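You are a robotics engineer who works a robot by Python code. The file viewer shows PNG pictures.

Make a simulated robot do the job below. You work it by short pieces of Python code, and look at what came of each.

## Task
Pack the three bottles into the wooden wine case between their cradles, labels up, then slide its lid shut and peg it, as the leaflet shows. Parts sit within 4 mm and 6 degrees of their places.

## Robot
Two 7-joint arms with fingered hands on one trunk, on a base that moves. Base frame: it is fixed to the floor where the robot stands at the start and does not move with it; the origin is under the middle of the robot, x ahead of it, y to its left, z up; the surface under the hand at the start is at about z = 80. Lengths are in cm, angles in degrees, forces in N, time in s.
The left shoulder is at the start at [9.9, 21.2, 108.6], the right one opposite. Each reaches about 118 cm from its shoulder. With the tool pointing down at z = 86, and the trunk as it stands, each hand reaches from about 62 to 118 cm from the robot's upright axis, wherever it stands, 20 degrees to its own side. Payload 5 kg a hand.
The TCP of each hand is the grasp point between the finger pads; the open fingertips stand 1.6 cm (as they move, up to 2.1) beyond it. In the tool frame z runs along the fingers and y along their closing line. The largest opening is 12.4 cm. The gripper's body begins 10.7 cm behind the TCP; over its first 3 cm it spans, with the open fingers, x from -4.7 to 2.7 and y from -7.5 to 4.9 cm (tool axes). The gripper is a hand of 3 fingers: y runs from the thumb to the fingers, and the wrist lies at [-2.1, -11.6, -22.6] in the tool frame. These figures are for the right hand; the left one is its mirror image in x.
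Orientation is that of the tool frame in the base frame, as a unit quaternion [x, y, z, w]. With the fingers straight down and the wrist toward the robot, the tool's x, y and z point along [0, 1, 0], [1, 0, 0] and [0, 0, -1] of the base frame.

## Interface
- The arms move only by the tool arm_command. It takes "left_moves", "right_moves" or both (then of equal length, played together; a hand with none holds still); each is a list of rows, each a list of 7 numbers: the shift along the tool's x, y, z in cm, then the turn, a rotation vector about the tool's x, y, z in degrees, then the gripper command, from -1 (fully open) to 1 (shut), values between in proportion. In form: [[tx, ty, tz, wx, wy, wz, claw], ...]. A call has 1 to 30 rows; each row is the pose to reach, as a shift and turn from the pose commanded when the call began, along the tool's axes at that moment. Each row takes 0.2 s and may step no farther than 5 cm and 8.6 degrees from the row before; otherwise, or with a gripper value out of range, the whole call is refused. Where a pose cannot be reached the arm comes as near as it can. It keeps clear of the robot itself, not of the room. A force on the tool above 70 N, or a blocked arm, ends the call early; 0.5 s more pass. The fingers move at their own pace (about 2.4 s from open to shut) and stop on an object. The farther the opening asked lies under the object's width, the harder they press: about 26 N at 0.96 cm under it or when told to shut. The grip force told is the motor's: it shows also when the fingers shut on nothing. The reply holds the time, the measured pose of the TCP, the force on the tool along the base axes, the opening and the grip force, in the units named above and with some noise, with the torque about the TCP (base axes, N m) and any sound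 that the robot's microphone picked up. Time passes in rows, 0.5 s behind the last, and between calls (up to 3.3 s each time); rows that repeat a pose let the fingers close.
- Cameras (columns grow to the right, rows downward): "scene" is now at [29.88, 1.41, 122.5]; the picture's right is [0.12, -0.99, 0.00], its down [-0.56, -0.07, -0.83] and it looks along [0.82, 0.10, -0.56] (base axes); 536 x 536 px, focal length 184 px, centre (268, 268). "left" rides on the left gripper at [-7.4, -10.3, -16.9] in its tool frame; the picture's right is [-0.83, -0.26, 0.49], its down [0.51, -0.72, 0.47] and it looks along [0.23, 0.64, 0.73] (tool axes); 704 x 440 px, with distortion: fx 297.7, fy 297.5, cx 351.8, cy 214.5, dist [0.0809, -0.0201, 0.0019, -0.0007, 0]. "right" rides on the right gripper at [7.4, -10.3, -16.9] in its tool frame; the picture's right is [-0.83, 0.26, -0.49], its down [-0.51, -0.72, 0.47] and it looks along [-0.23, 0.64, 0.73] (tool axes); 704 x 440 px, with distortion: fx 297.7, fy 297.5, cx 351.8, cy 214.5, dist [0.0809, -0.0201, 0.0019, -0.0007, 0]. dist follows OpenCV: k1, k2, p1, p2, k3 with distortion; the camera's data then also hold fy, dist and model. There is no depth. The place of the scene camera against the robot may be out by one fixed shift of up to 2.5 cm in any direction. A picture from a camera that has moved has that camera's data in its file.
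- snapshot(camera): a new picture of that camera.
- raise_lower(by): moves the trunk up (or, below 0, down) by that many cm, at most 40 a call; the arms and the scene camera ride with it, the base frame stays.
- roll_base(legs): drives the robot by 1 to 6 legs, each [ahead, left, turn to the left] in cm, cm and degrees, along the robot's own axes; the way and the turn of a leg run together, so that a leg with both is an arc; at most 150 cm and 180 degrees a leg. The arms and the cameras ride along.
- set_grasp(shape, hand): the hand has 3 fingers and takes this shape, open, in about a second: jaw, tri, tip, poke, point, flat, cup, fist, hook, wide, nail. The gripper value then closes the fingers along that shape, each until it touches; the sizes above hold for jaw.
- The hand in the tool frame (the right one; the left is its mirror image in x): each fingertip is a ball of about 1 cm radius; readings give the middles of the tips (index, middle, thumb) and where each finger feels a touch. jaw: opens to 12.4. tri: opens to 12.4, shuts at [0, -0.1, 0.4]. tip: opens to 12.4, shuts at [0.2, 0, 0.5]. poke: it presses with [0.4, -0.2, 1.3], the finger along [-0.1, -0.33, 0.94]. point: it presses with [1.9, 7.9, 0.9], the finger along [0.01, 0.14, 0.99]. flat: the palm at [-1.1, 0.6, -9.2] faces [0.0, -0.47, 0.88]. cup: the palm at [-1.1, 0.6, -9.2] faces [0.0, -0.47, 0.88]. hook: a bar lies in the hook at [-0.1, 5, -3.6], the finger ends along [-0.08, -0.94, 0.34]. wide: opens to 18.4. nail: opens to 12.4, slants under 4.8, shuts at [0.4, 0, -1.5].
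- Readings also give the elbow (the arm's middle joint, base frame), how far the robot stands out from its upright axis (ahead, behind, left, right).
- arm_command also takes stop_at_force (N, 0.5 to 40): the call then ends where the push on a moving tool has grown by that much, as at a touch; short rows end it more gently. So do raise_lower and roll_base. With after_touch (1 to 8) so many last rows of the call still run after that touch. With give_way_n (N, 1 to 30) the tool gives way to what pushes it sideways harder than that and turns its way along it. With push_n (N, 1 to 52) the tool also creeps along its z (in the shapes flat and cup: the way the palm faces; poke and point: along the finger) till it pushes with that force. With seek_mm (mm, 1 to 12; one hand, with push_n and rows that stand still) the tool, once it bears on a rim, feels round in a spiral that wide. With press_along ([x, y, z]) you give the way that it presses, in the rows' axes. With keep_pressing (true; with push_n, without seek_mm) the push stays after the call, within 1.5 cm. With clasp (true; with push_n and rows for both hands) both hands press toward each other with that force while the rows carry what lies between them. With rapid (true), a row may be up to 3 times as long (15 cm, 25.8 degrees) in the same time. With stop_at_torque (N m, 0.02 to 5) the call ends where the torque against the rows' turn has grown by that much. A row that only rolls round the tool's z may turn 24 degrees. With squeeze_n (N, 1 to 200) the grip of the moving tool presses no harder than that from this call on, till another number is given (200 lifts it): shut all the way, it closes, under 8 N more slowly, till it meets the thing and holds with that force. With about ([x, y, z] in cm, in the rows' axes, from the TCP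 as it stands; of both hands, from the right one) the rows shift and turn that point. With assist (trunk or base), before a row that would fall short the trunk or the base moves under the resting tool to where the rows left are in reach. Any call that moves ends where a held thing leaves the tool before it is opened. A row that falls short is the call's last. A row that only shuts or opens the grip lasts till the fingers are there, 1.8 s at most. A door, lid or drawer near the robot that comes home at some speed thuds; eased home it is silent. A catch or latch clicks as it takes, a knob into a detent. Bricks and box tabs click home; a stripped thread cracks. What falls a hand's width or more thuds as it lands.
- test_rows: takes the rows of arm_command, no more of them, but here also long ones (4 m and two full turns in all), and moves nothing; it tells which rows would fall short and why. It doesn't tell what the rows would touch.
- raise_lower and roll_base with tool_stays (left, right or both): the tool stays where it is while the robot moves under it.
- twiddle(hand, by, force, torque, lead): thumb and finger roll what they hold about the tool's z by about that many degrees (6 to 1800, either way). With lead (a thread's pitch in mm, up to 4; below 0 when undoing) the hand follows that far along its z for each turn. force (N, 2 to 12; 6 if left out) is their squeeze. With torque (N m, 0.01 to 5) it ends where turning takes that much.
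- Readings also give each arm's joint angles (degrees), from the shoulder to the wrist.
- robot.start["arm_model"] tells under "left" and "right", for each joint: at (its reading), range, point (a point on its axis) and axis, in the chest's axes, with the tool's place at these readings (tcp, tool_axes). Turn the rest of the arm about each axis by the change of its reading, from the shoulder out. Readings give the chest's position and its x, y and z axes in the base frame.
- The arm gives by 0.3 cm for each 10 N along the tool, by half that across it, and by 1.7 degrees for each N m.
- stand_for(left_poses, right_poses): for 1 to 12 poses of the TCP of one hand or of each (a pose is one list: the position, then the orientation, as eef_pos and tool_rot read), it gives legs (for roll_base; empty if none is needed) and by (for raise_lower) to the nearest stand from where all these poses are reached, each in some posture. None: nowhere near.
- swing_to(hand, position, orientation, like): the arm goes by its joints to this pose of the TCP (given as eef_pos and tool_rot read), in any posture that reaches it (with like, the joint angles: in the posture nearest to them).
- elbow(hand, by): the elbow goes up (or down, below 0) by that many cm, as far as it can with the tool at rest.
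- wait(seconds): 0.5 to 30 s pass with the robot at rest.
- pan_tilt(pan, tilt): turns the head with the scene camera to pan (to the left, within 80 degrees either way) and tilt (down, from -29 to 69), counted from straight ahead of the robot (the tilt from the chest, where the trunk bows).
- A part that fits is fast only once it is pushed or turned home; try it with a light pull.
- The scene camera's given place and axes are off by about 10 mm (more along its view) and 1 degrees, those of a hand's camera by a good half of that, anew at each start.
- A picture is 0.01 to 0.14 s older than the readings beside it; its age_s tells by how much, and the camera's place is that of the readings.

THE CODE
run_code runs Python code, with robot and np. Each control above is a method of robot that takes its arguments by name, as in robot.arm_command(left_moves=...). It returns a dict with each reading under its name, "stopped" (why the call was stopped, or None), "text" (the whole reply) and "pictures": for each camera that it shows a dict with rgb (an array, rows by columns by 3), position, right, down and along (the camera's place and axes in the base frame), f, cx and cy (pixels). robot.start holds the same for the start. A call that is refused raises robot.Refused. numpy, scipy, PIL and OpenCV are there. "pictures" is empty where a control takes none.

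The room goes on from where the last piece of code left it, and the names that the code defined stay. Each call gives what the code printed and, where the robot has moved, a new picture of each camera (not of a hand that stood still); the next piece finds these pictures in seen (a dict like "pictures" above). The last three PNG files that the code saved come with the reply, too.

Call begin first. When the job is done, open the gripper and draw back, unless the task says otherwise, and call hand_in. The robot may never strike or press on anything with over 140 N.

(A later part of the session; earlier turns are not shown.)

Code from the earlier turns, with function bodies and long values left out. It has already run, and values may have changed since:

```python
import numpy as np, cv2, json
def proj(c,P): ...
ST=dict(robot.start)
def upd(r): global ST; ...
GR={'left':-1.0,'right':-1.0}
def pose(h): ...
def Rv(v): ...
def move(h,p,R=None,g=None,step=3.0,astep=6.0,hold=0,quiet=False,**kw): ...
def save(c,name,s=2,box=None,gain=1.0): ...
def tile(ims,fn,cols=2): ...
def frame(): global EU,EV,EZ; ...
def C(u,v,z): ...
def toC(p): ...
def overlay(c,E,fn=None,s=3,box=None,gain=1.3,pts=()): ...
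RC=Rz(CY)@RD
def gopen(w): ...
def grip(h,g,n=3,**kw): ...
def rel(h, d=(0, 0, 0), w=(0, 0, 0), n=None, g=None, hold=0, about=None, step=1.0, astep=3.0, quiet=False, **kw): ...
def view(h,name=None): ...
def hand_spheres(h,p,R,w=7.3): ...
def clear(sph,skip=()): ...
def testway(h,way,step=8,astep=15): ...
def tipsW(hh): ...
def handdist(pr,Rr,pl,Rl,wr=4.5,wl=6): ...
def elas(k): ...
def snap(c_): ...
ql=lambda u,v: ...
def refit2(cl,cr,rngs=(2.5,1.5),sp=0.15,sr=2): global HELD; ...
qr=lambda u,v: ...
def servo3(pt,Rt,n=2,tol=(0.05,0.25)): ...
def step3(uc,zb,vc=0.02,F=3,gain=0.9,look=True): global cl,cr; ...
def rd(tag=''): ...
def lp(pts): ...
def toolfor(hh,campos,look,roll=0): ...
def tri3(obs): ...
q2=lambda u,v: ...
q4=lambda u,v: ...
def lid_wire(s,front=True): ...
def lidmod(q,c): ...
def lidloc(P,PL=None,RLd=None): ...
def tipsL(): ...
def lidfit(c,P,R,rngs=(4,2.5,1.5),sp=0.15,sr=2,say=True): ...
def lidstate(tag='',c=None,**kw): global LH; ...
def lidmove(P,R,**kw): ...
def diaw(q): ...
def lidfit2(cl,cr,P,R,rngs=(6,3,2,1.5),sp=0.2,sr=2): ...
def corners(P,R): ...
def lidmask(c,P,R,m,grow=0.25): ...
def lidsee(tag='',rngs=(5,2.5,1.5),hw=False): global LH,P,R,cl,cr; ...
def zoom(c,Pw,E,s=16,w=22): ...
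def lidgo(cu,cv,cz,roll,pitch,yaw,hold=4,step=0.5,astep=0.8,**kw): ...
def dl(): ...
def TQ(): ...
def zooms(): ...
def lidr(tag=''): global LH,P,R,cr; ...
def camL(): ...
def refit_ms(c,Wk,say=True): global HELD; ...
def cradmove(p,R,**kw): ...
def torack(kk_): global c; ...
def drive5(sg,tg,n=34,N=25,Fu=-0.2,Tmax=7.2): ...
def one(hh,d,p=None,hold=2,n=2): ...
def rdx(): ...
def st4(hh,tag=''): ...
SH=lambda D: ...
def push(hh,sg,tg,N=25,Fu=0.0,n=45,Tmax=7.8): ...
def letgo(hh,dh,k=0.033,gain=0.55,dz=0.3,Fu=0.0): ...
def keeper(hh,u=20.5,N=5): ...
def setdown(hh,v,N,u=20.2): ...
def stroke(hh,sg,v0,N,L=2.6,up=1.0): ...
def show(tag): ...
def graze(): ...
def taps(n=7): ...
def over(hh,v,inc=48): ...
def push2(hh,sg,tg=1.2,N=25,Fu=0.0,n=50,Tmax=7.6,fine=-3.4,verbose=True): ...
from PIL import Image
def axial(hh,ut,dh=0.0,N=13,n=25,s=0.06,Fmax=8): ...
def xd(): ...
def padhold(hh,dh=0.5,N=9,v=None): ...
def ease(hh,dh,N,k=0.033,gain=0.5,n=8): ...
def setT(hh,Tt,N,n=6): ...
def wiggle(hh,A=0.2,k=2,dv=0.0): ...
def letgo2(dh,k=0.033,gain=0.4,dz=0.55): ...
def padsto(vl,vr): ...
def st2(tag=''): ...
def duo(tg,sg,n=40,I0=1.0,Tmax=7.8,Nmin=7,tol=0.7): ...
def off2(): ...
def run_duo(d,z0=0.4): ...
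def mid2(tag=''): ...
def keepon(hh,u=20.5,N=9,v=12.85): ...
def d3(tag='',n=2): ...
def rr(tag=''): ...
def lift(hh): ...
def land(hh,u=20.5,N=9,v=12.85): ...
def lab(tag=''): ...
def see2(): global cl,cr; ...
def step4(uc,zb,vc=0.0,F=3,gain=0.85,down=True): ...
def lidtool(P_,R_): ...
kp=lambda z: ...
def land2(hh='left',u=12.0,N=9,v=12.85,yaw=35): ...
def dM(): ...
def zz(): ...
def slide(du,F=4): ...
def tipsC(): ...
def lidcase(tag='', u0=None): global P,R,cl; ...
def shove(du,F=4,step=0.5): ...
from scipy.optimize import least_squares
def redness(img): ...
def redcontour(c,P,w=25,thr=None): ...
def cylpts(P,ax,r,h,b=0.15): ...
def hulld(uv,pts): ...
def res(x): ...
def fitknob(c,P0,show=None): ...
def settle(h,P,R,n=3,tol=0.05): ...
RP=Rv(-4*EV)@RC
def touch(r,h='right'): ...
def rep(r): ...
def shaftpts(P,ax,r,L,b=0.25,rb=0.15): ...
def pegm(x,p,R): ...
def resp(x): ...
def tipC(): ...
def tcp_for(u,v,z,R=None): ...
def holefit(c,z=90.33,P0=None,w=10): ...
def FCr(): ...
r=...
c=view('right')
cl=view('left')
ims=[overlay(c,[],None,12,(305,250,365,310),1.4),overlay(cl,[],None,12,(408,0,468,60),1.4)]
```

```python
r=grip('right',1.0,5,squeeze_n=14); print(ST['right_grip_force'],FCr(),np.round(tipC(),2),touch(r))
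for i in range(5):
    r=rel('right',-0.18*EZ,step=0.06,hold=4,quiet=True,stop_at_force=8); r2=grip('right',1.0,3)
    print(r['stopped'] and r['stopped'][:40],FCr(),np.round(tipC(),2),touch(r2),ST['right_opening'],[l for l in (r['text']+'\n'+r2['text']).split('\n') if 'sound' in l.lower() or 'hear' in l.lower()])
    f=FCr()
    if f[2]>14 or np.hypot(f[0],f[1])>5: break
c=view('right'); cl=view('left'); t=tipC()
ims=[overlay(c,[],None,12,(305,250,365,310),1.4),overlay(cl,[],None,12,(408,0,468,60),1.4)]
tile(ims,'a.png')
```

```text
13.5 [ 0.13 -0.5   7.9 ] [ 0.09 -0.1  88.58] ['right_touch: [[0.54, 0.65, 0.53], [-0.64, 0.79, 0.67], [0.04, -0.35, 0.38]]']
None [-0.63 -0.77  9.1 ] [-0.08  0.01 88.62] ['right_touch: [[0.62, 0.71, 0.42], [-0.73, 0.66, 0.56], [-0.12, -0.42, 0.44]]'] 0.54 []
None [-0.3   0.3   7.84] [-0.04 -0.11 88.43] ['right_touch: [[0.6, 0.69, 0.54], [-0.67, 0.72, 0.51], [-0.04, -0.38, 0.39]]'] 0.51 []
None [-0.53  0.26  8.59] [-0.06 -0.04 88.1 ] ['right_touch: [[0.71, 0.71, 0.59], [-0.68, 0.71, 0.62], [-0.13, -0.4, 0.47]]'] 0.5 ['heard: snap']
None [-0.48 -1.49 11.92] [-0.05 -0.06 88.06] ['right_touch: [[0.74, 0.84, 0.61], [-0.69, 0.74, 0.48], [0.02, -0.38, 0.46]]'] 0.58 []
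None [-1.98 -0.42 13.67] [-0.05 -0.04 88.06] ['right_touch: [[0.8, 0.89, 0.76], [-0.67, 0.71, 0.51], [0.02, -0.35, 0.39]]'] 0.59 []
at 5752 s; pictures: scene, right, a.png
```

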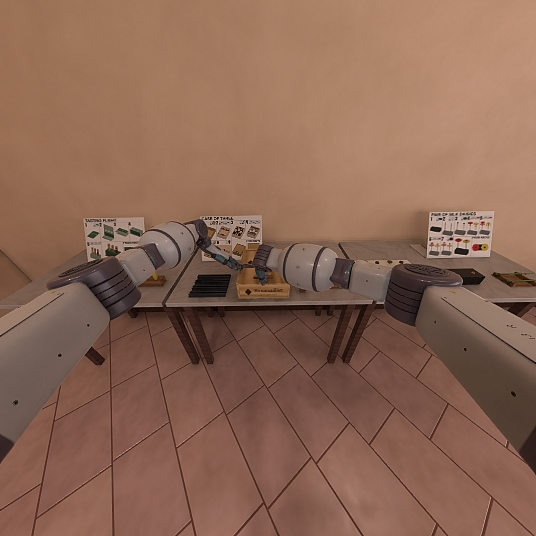

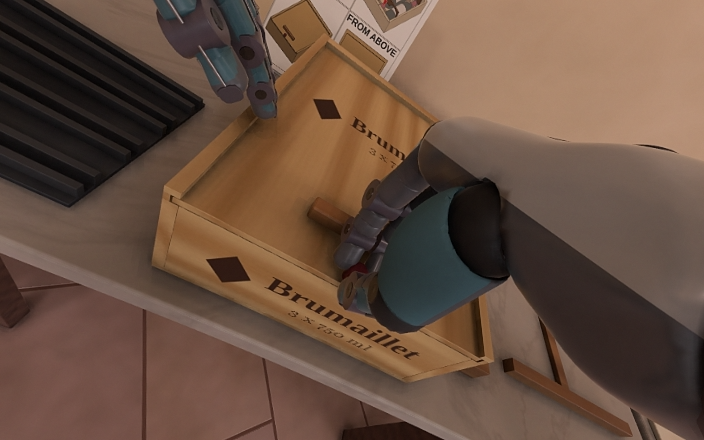

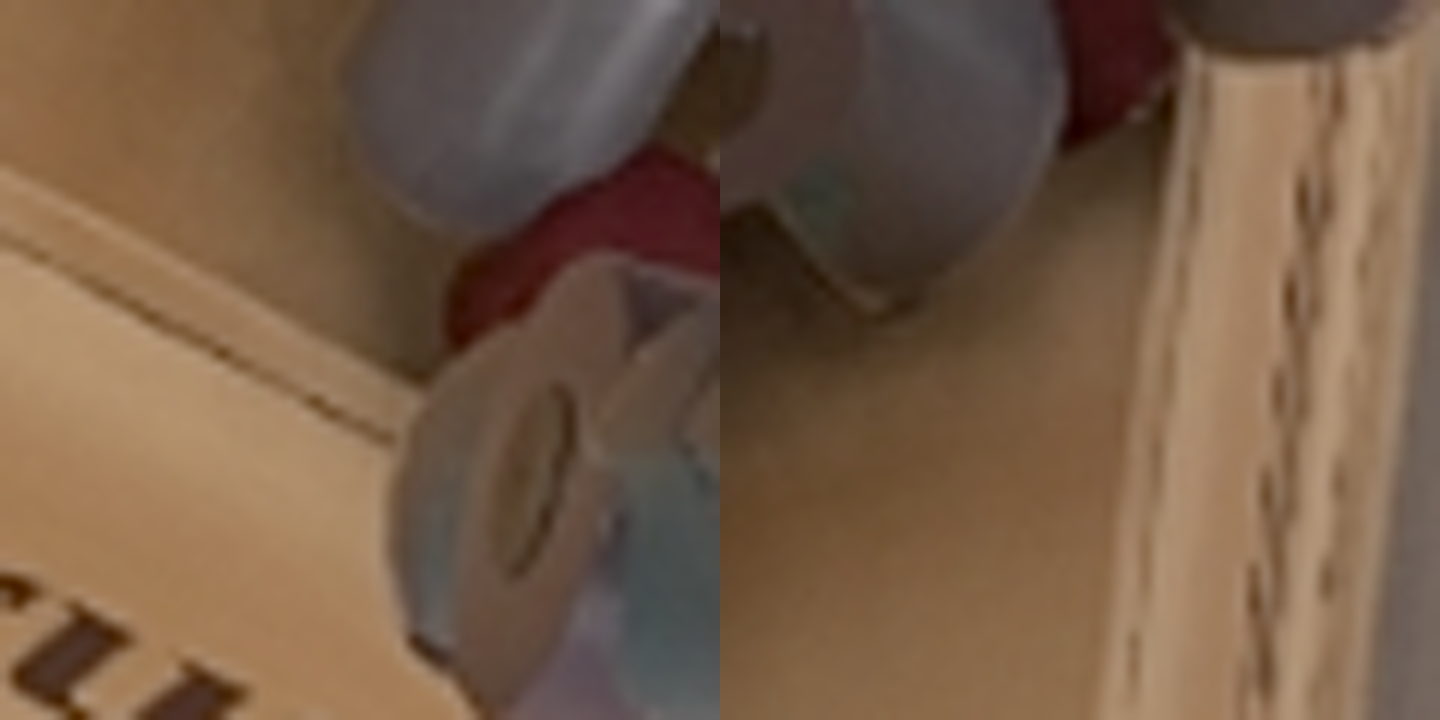

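```python
for dz in (0.3,0.15,0.12,0.1,0.1):
    r=rel('right',dz*EZ,step=0.06,hold=5,quiet=True); f=FCr()
    print(f,np.round(tipC(),2),touch(r),[l for l in r['text'].split('\n') if 'heard' in l])
    if f[2]<-2.5: break
```

```text
[-3.6  -0.73  7.76] [-0.04 -0.04 88.07] ['right_touch: [[0.85, 0.87, 0.69], [-0.75, 0.67, 0.6], [0.02, -0.41, 0.37]]'] []
[-0.96  0.65  6.89] [-0.09 -0.05 88.08] ['right_touch: [[0.86, 0.81, 0.73], [-0.7, 0.67, 0.58], [-0.03, -0.4, 0.38]]'] []
[-2.02  0.18  5.05] [-0.06 -0.05 88.09] ['right_touch: [[0.69, 0.76, 0.6], [-0.66, 0.68, 0.61], [-0.02, -0.41, 0.47]]'] []
[-0.34  0.51  3.69] [-0.09 -0.06 88.09] ['right_touch: [[0.82, 0.89, 0.83], [-0.68, 0.71, 0.4], [0.03, -0.42, 0.33]]'] []
[-2.01 -1.12  2.01] [-0.06 -0.06 88.11] ['right_touch: [[0.69, 0.81, 0.55], [-0.73, 0.65, 0.52], [0.03, -0.51, 0.39]]'] []
at 5761 s; pictures: scene
```

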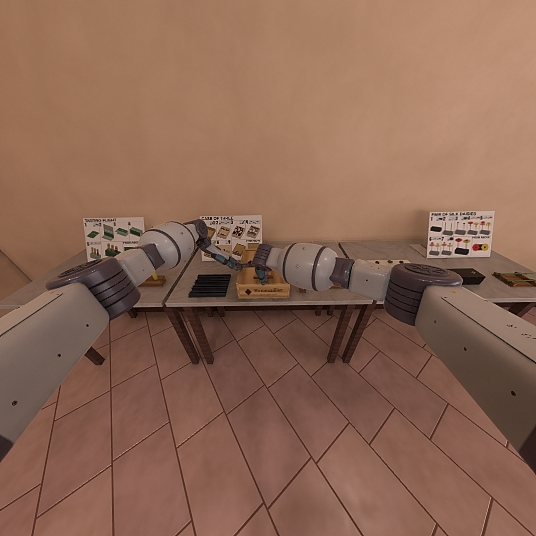

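```python
for dz in (0.12,0.1,0.1,0.08):
    r=rel('right',dz*EZ+0.02*EU*np.sign(FCr()[0]),step=0.06,hold=5,quiet=True); f=FCr()
    print(f,np.round(tipC(),2),touch(r),[l for l in r['text'].split('\n') if 'heard' in l])
    if f[2]<-2.2: break
```

```text
[-1.35 -0.56 -1.21] [-0.08 -0.07 88.13] ['right_touch: [[0.61, 0.71, 0.51], [-0.69, 0.65, 0.5], [-0.01, -0.41, 0.43]]'] []
[-1.7   0.05 -3.31] [-0.23 -0.14 88.39] ['right_touch: [[0.52, 0.7, 0.47], [-0.75, 0.7, 0.43], [-0.04, -0.42, 0.4]]'] []
at 5765 s; pictures: scene
```

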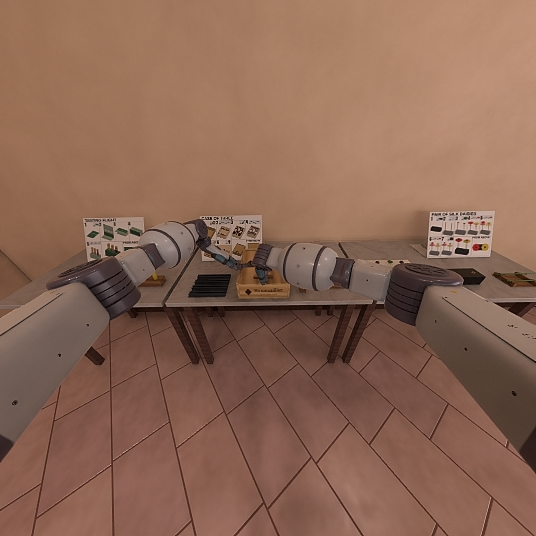

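```python
cl=view('left'); im0=overlay(cl,[],None,12,(408,0,468,60),1.4)
for dz in (0.15,0.15,0.15,0.2,0.2,0.2):
    r=rel('right',-dz*EZ,step=0.06,hold=5,quiet=True); f=FCr()
    print(f,np.round(tipC(),2),touch(r),[l for l in r['text'].split('\n') if 'heard' in l])
    if f[2]>11: break
cl=view('left'); tile([im0,overlay(cl,[],None,12,(408,0,468,60),1.4)],'a.png')
```

```text
[-0.52 -0.18  1.5 ] [-0.25 -0.12 88.35] ['right_touch: [[0.65, 0.82, 0.52], [-0.74, 0.65, 0.61], [-0.18, -0.35, 0.37]]'] []
[-0.43 -0.93  4.06] [-0.09 -0.02 88.16] ['right_touch: [[0.65, 0.8, 0.68], [-0.61, 0.72, 0.52], [-0.05, -0.42, 0.46]]'] []
[ 0.5  -0.33  5.57] [-0.08 -0.01 88.15] ['right_touch: [[0.66, 0.84, 0.68], [-0.66, 0.75, 0.51], [-0.02, -0.41, 0.39]]'] []
[-0.32 -0.58  9.33] [-0.07 -0.01 88.14] ['right_touch: [[0.78, 0.9, 0.8], [-0.72, 0.65, 0.53], [-0.1, -0.38, 0.41]]'] []
[-0.58 -0.76 12.17] [-0.05 -0.01 88.13] ['right_touch: [[0.88, 0.85, 0.9], [-0.72, 0.66, 0.55], [-0.04, -0.43, 0.36]]'] []
at 5774 s; pictures: scene, a.png
```

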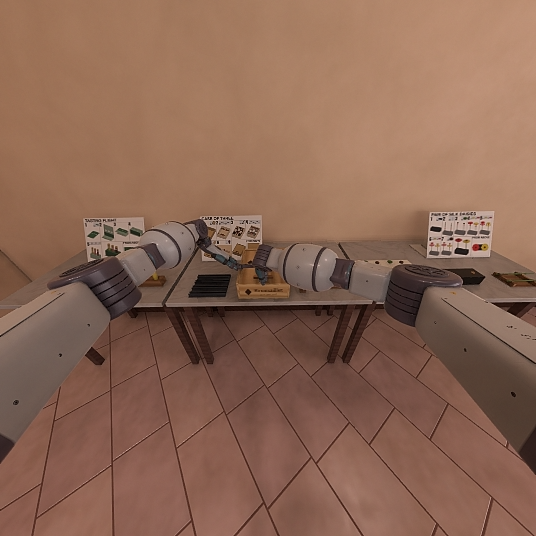

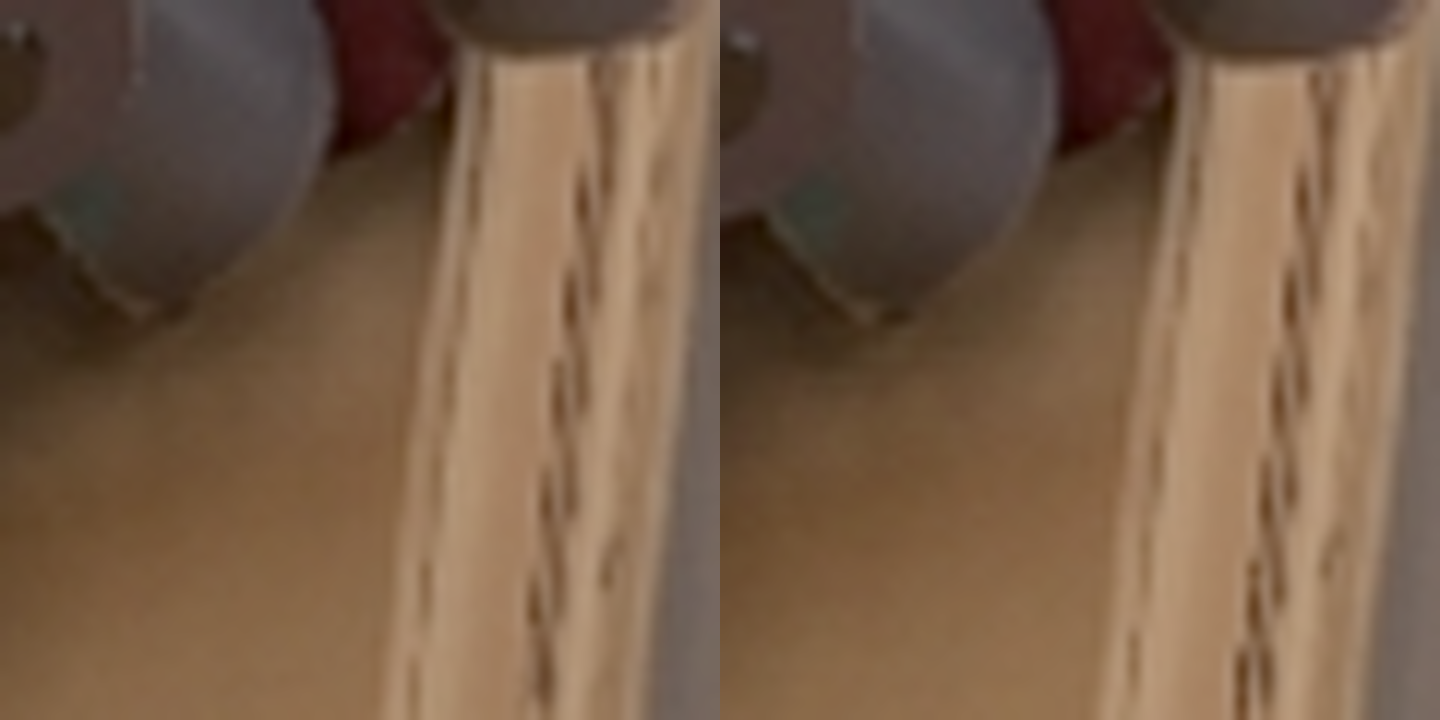

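```python
r=rel('right',0.68*EZ,step=0.12,hold=4,quiet=True); print(FCr(),np.round(tipC(),2),touch(r))
r=grip('right',gopen(1.6),5); print(ST['right_opening'],FCr(),touch(r),tipsC())
r=rel('right',3.0*EZ,step=0.6,hold=3,quiet=True,stop_at_force=4); rep(r)
r=move('right',C(-1,-3,97.5),RP,step=1.2,hold=4,quiet=True); rep(r)
c=view('right'); cl=view('left'); FV=[c]
save(c,'a.png',2,None,1.2)
tile([zoom(c,C(0,0,91),[],12,30),overlay(cl,[],None,12,(408,0,468,60),1.4)],'b.png')
```

```text
[-1.13  0.08 -1.67] [ 0.04 -0.05 88.19] ['right_touch: [[0.69, 0.69, 0.49], [-0.74, 0.69, 0.45], [0.05, -0.39, 0.34]]']
1.73 [-1.38 -0.53  0.62] ['right_touch: [-, [-1.22, 3.45, 0.5], -]'] [[1.34, 1.43, 91.68], [1.42, -1.13, 91.76], [-2.35, 0.06, 91.63]]
None open 1.74 gf 0.0 [] F [-0.14, 0.01, -0.07] TCP [-0.35  0.16 94.76]
None open 1.74 gf 0.0 [] F [0.05, -0.19, 0.08] TCP [-0.98 -3.08 97.53]
at 5782 s; pictures: scene, right, a.png, b.png
```

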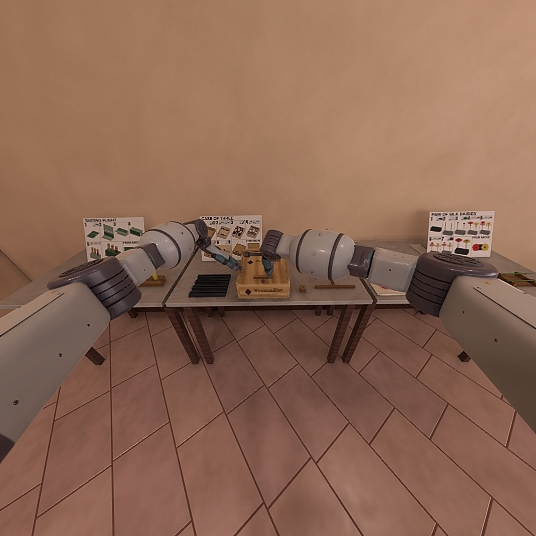

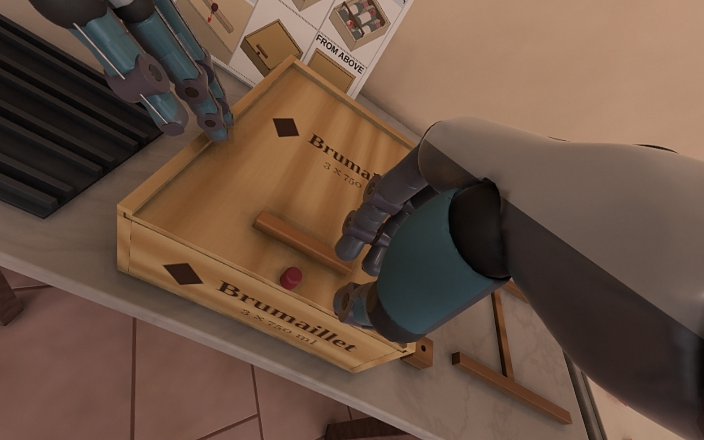

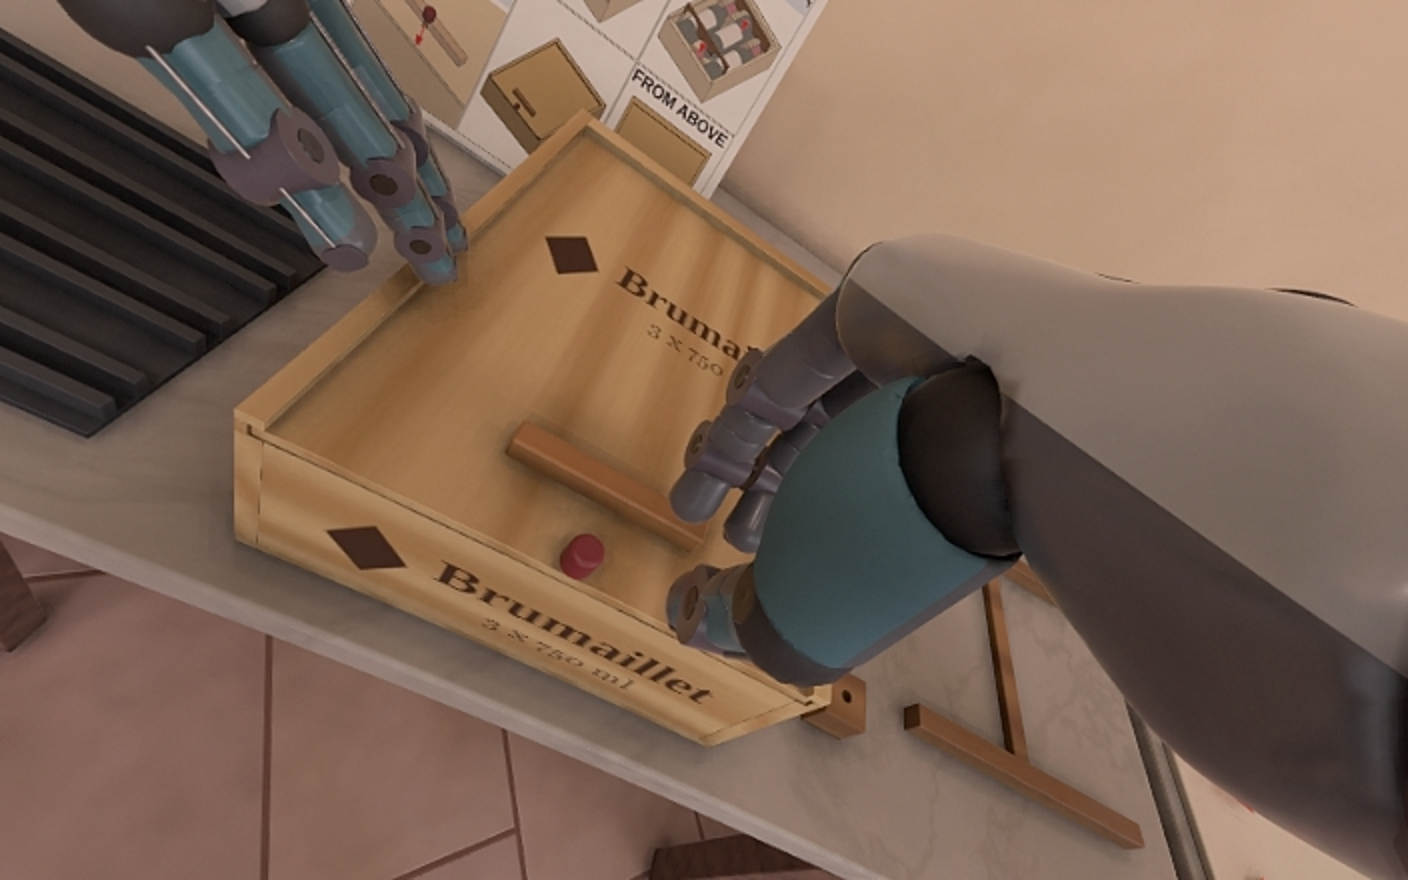

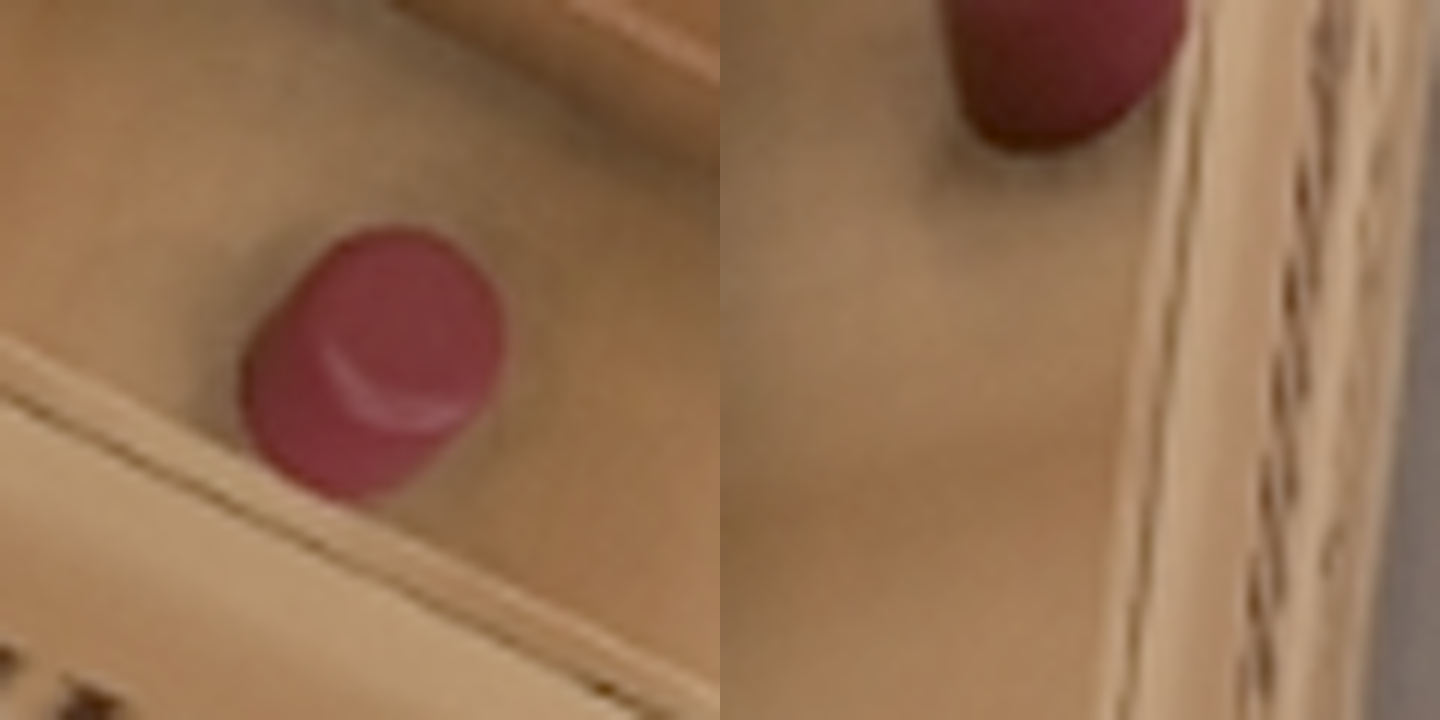

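```python
Rl_=Rv(-48*EV)@RC
way=[(C(-7,-7,98),Rv(-20*EV)@RC),(C(-7.5,-9,93),Rl_)]
testway('right',way); print(clear(hand_spheres('right',*way[1],2.0)),handdist(*way[1],*pose('left')))
```

```text
4 rows: every row is in reach
right fingertips at the last pose, as now bent (base frame): [[49.3, 1.6, 94.0], [49.7, -0.9, 94.0], [46.9, -0.1, 91.3]]
(np.float64(5.22), 'caseR', 9) (np.float64(25.1), 6, 14)
at 5782 s; pictures: scene
```

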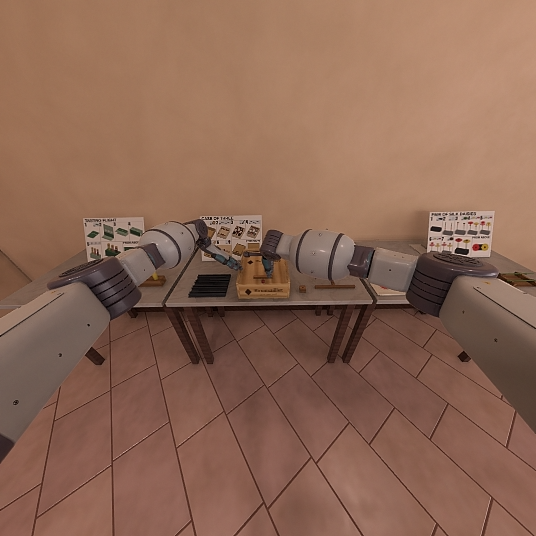

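```python
r=move('right',*way[0],step=1.5,astep=3,quiet=True); print(r['stopped'])
r=move('right',*way[1],step=1.0,astep=3,hold=4,quiet=True); print(r['stopped'],toC(pose('right')[0]))
c=view('right'); FV.append(c); print(toC(c['position']))
save(c,'a.png',2,None,1.2)
CN2=[redcontour(x,C(0,0,91.1))[::6] for x in FV]
def res(x): return np.concatenate([hulld(proj(c_,cylpts(C(*x[:3]),EZ,0.74,1.52)),cn) for c_,cn in zip(FV,CN2)])
f=least_squares(res,[0,0,91.8],loss='soft_l1',f_scale=0.4); print(f.x,np.std(f.fun))
Image.fromarray(zoom(c,C(0,0,91),[],14,36)).save('b.png')
```

```text
None
None [-7.64 -8.87 92.91]
[-27.4   -1.64  96.39]
[ 0.02  0.   91.76] 0.5423379948644583
at 5787 s; pictures: scene, right, a.png, b.png
```

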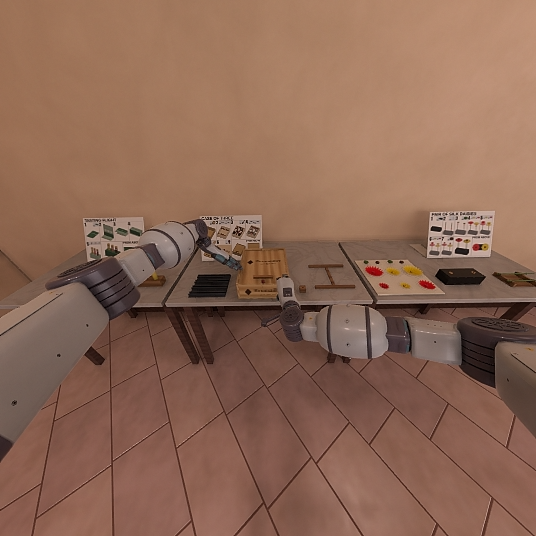

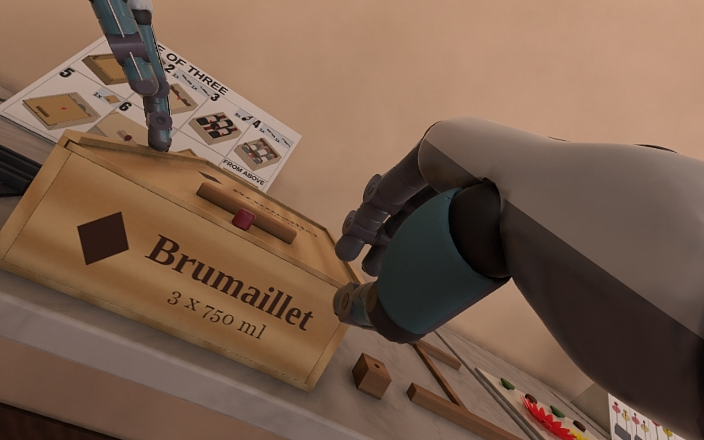

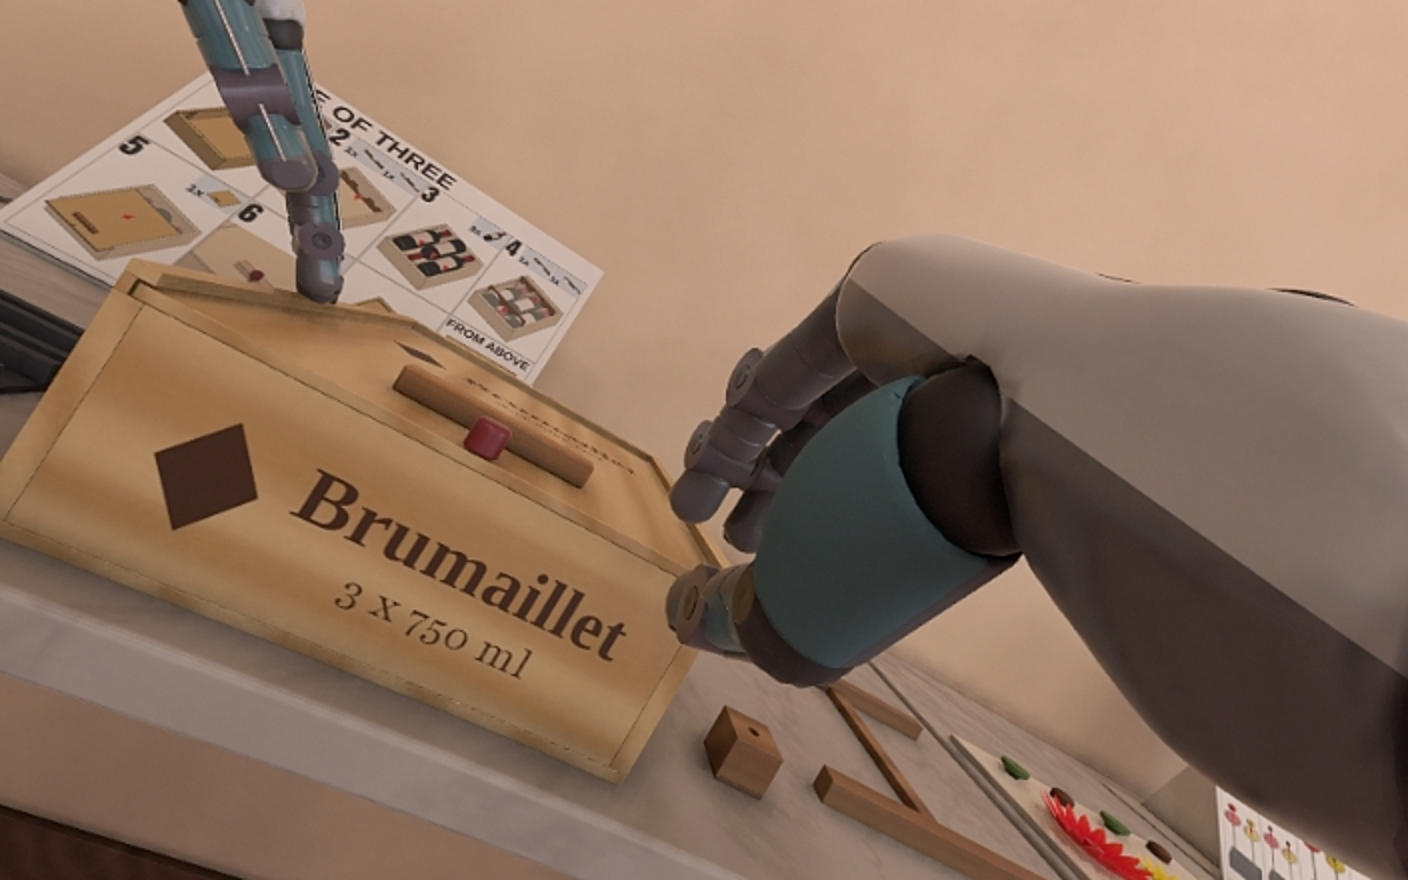

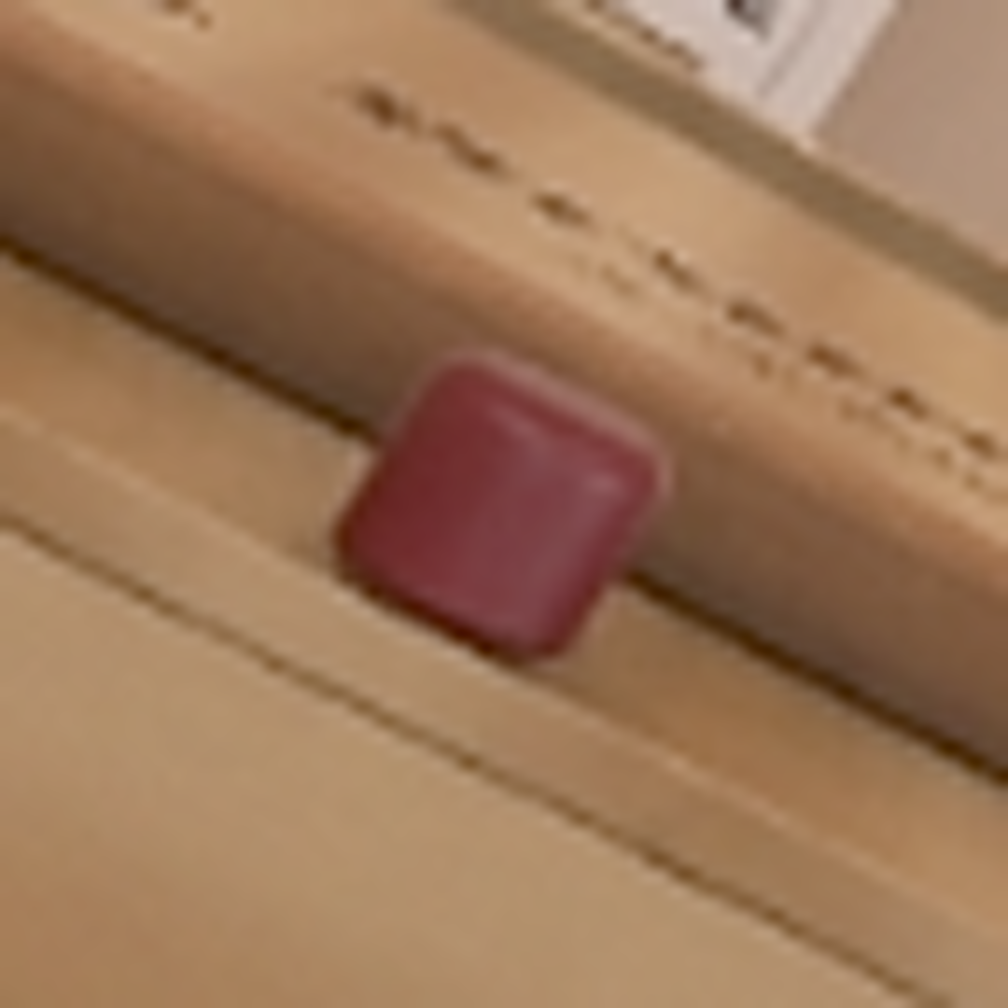

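```python
r=move('right',C(-14,-14,104),Rv(-25*EV)@RC,step=1.5,astep=3,quiet=True); print(r['stopped'])
r=grip('right',-1.0,10); print(ST['right_opening'])
pl,Rl0=pose('left'); print(np.round(tipsW('left'),2))
testway('left',[(pl+10*EZ,Rl0),(pl+14*EZ-14*EU+4*EV,Rl0)])
r=lift('left'); print(r['stopped'],ST['left_force'],np.round(tipsW('left'),2),touch(r,'left'))
r=move('left',pl+10*EZ,Rl0,step=2.0,quiet=True); print(r['stopped'])
r=move('left',pl+14*EZ-14*EU+4*EV,Rl0,step=2.0,hold=3,quiet=True); print(r['stopped'],np.round(tipsW('left'),2))
r=upd(robot.wait(seconds=3)); print(r['text'])
c=view('right'); cl=view('left'); save(c,'a.png',2,None,1.2); save(cl,'b.png',2,None,1.2)
s=robot.snapshot(camera='scene')['pictures']['scene']; save(s,'c.png',5,(150,190,400,330),1.2)
```

```text
None
11.58
[[ 9.19 11.86 92.67]
 [12.25 12.92 91.82]
 [ 3.98 13.19 96.75]]
4 rows: every row is in reach
left fingertips at the last pose, as now bent (base frame): [[47.0, 24.9, 106.1], [49.9, 26.3, 105.1], [41.9, 25.3, 110.3]]
None [0.1, 0.2, 0.3] [[ 8.98 12.06 94.39]
 [12.02 13.14 93.48]
 [ 3.88 13.29 98.63]] []
None
None [[ -4.72  15.77 106.68]
 [ -1.66  16.84 105.82]
 [ -9.92  17.09 110.78]]
time_s: 5805.4
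left_eef_pos: [39.69, 35.01, 107.29]
left_tool_rot: [0.918, 0.368, -0.052, -0.136]
left_force: [-0.4, -0.3, 0.3]
left_mean force: [0.01, 0.12, -0.1]
left_ft_torque: [0.05, -0.03, 0.03]
left_opening: 0.0
left_grip_force: 0.1
left_shape: flat
left_fingertips: [[-1.59, 11.95, -3.01], [1.52, 13.05, -2.43], [-5.07, 6.87, -5.77]]
left_joint angles: [92.2, 47.6, -74.9, 79.5, 89.4, -76.6, -25.3]
left_elbow: [-4.33, 52.43, 128.74]
right_eef_pos: [42.32, -5.95, 104.02]
right_tool_rot: [0.636, 0.74, 0.167, 0.141]
right_force: [-1.3, -0.8, -0.5]
right_mean force: [-0.01, 0.05, -0.04]
right_ft_torque: [-0.02, 0.01, -0.02]
right_opening: 11.58
right_grip_force: 0.1
right_shape: tri
right_fingertips: [[1.16, 7.12, 0.35], [-1.16, 7.04, 0.51], [-0.03, -7.25, 0.2]]
right_joint angles: [86.3, 46.5, -89.2, 117.0, 11.6, -71.2, 85.9]
right_elbow: [11.8, -53.54, 124.21]
trunk travel left (down, up): [-53.3, 3.0]
robot x, y, heading: [-32.67, -6.95, 8.9]
stands out: [88.3, 26.0, 62.9, 61.0]
chest position: [-31.71, -6.42, 135.44]
chest axes: [[0.9599, 0.1489, -0.2374], [-0.1533, 0.9882, 0.0], [0.2346, 0.0364, 0.9714]]
head pan, tilt: [0.0, 36.0]
stops so far: 1, the hardest at 86 N
at 5808 s; pictures: scene, right, left, a.png, b.png, c.png
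```

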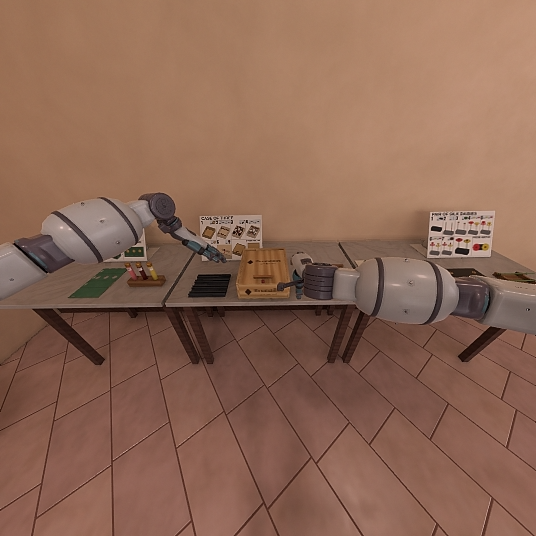

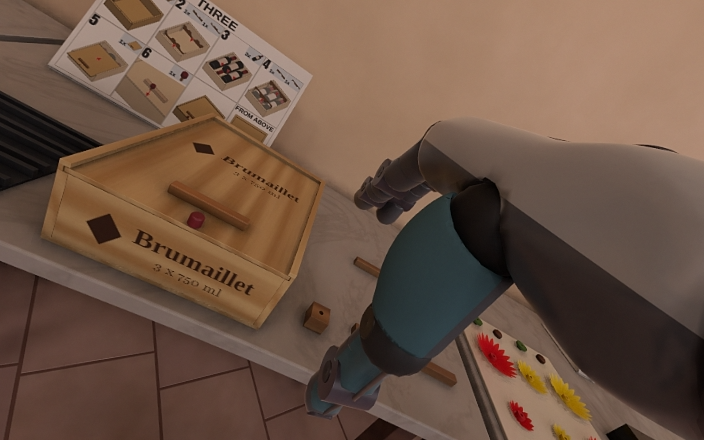

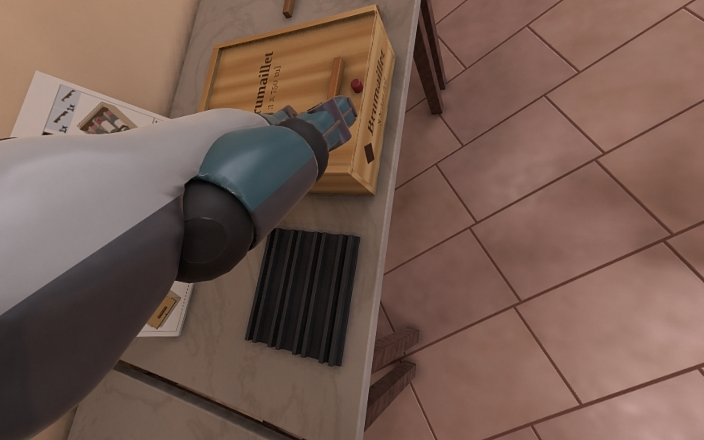

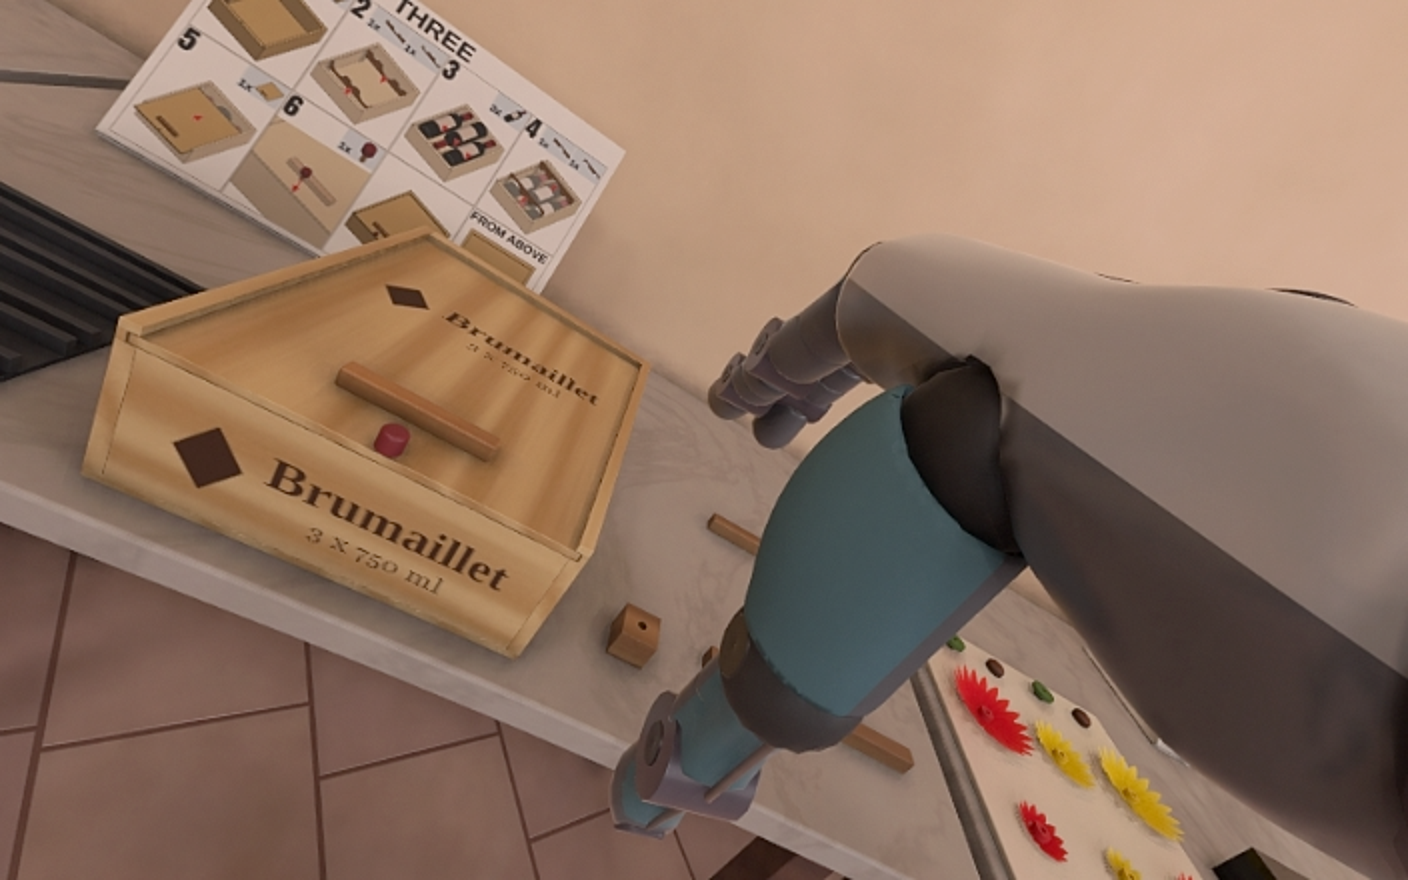

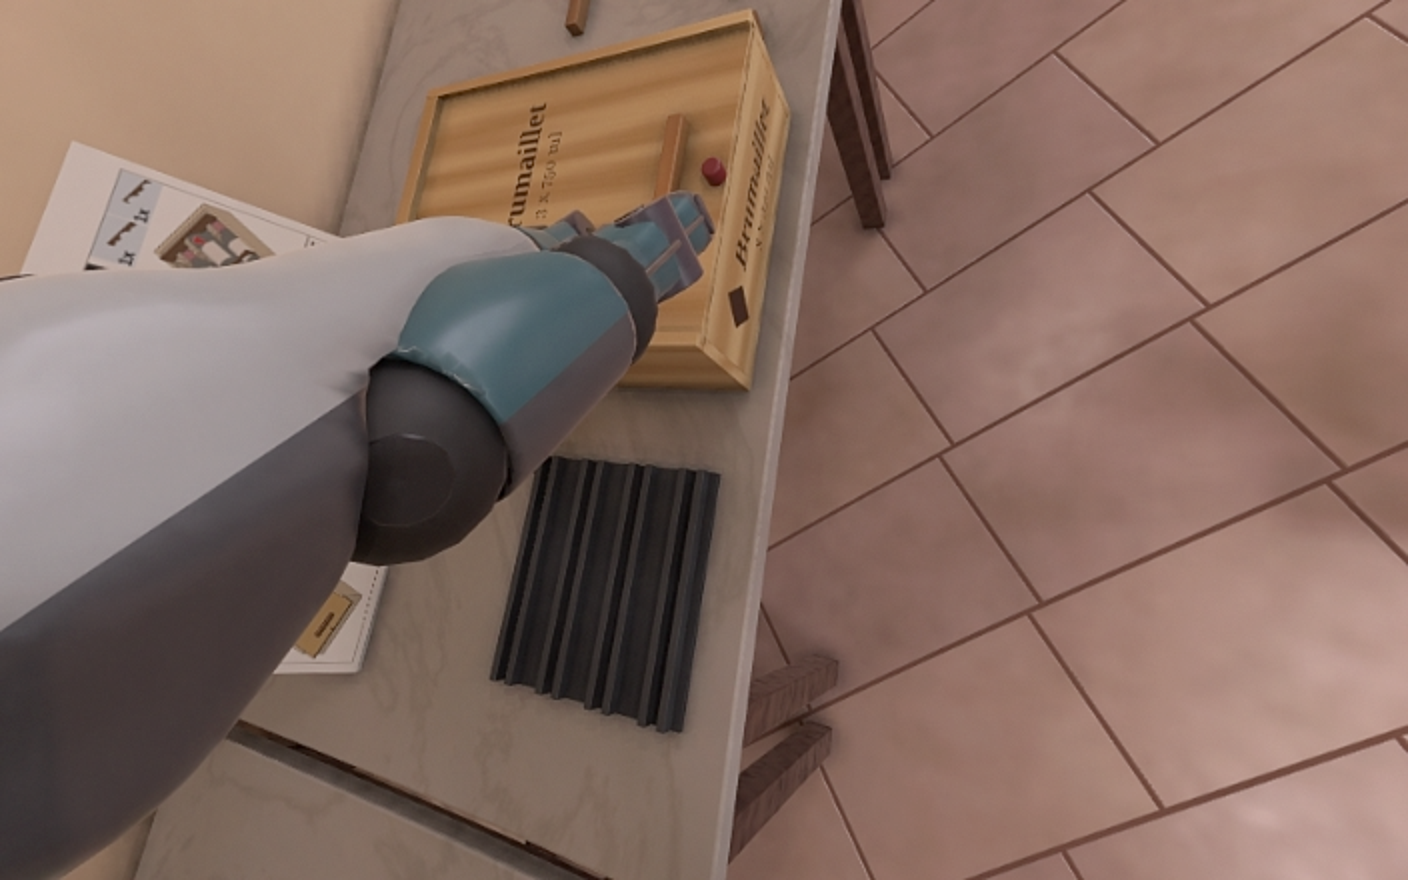

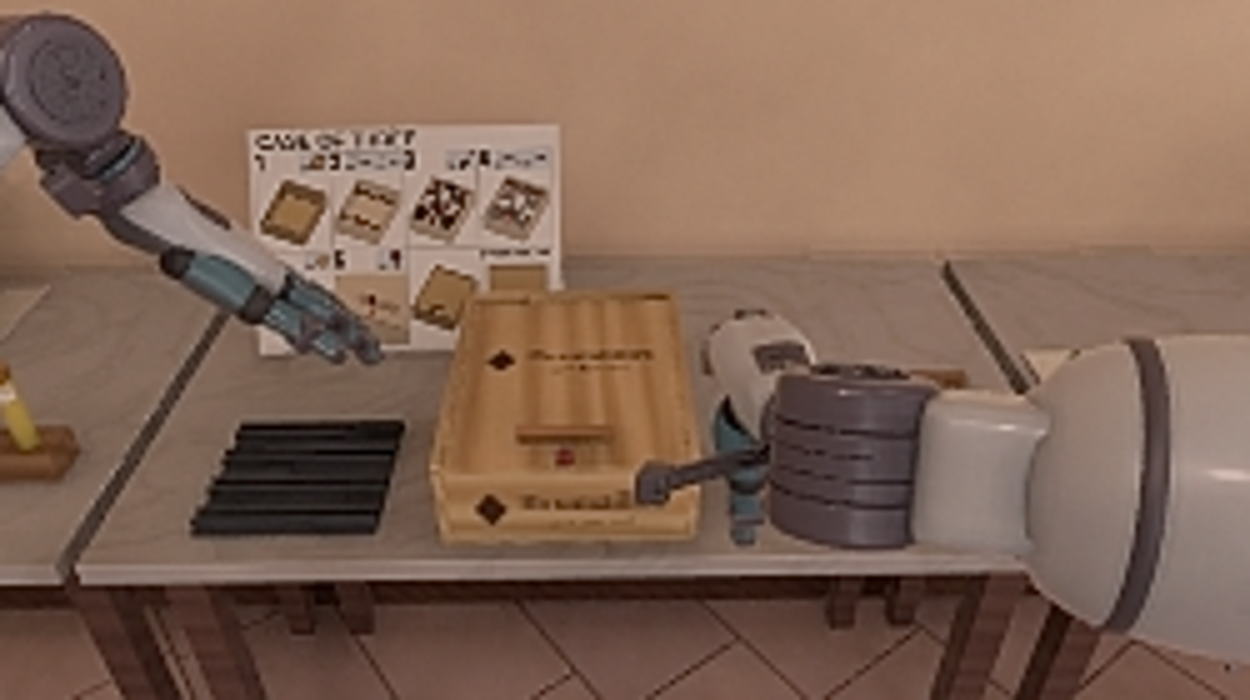

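```python
r=upd(robot.set_grasp(shape='jaw',hand='left')); GR['left']=-1
print(r['stopped'],ST['left_opening'],ST['right_opening'],np.round(tipsW('left'),1),np.round(tipsW('right'),1),ST['left_force'],ST['right_force'])
c=view('right'); save(c,'a.png',3,(20,90,380,350),1.2)
```

```text
None 11.89 11.58 [[ -7.5  20.9 104.8]
 [ -5.3  21.8 104.5]
 [-15.1  31.1 108.5]] [[ -7.3 -12.9 106.7]
 [ -7.3 -15.2 106.6]
 [-20.4 -14.2 100.7]] [-0.4, 0.2, -0.3] [0.3, -0.3, 0.9]
at 5811 s; pictures: scene, left, a.png
```

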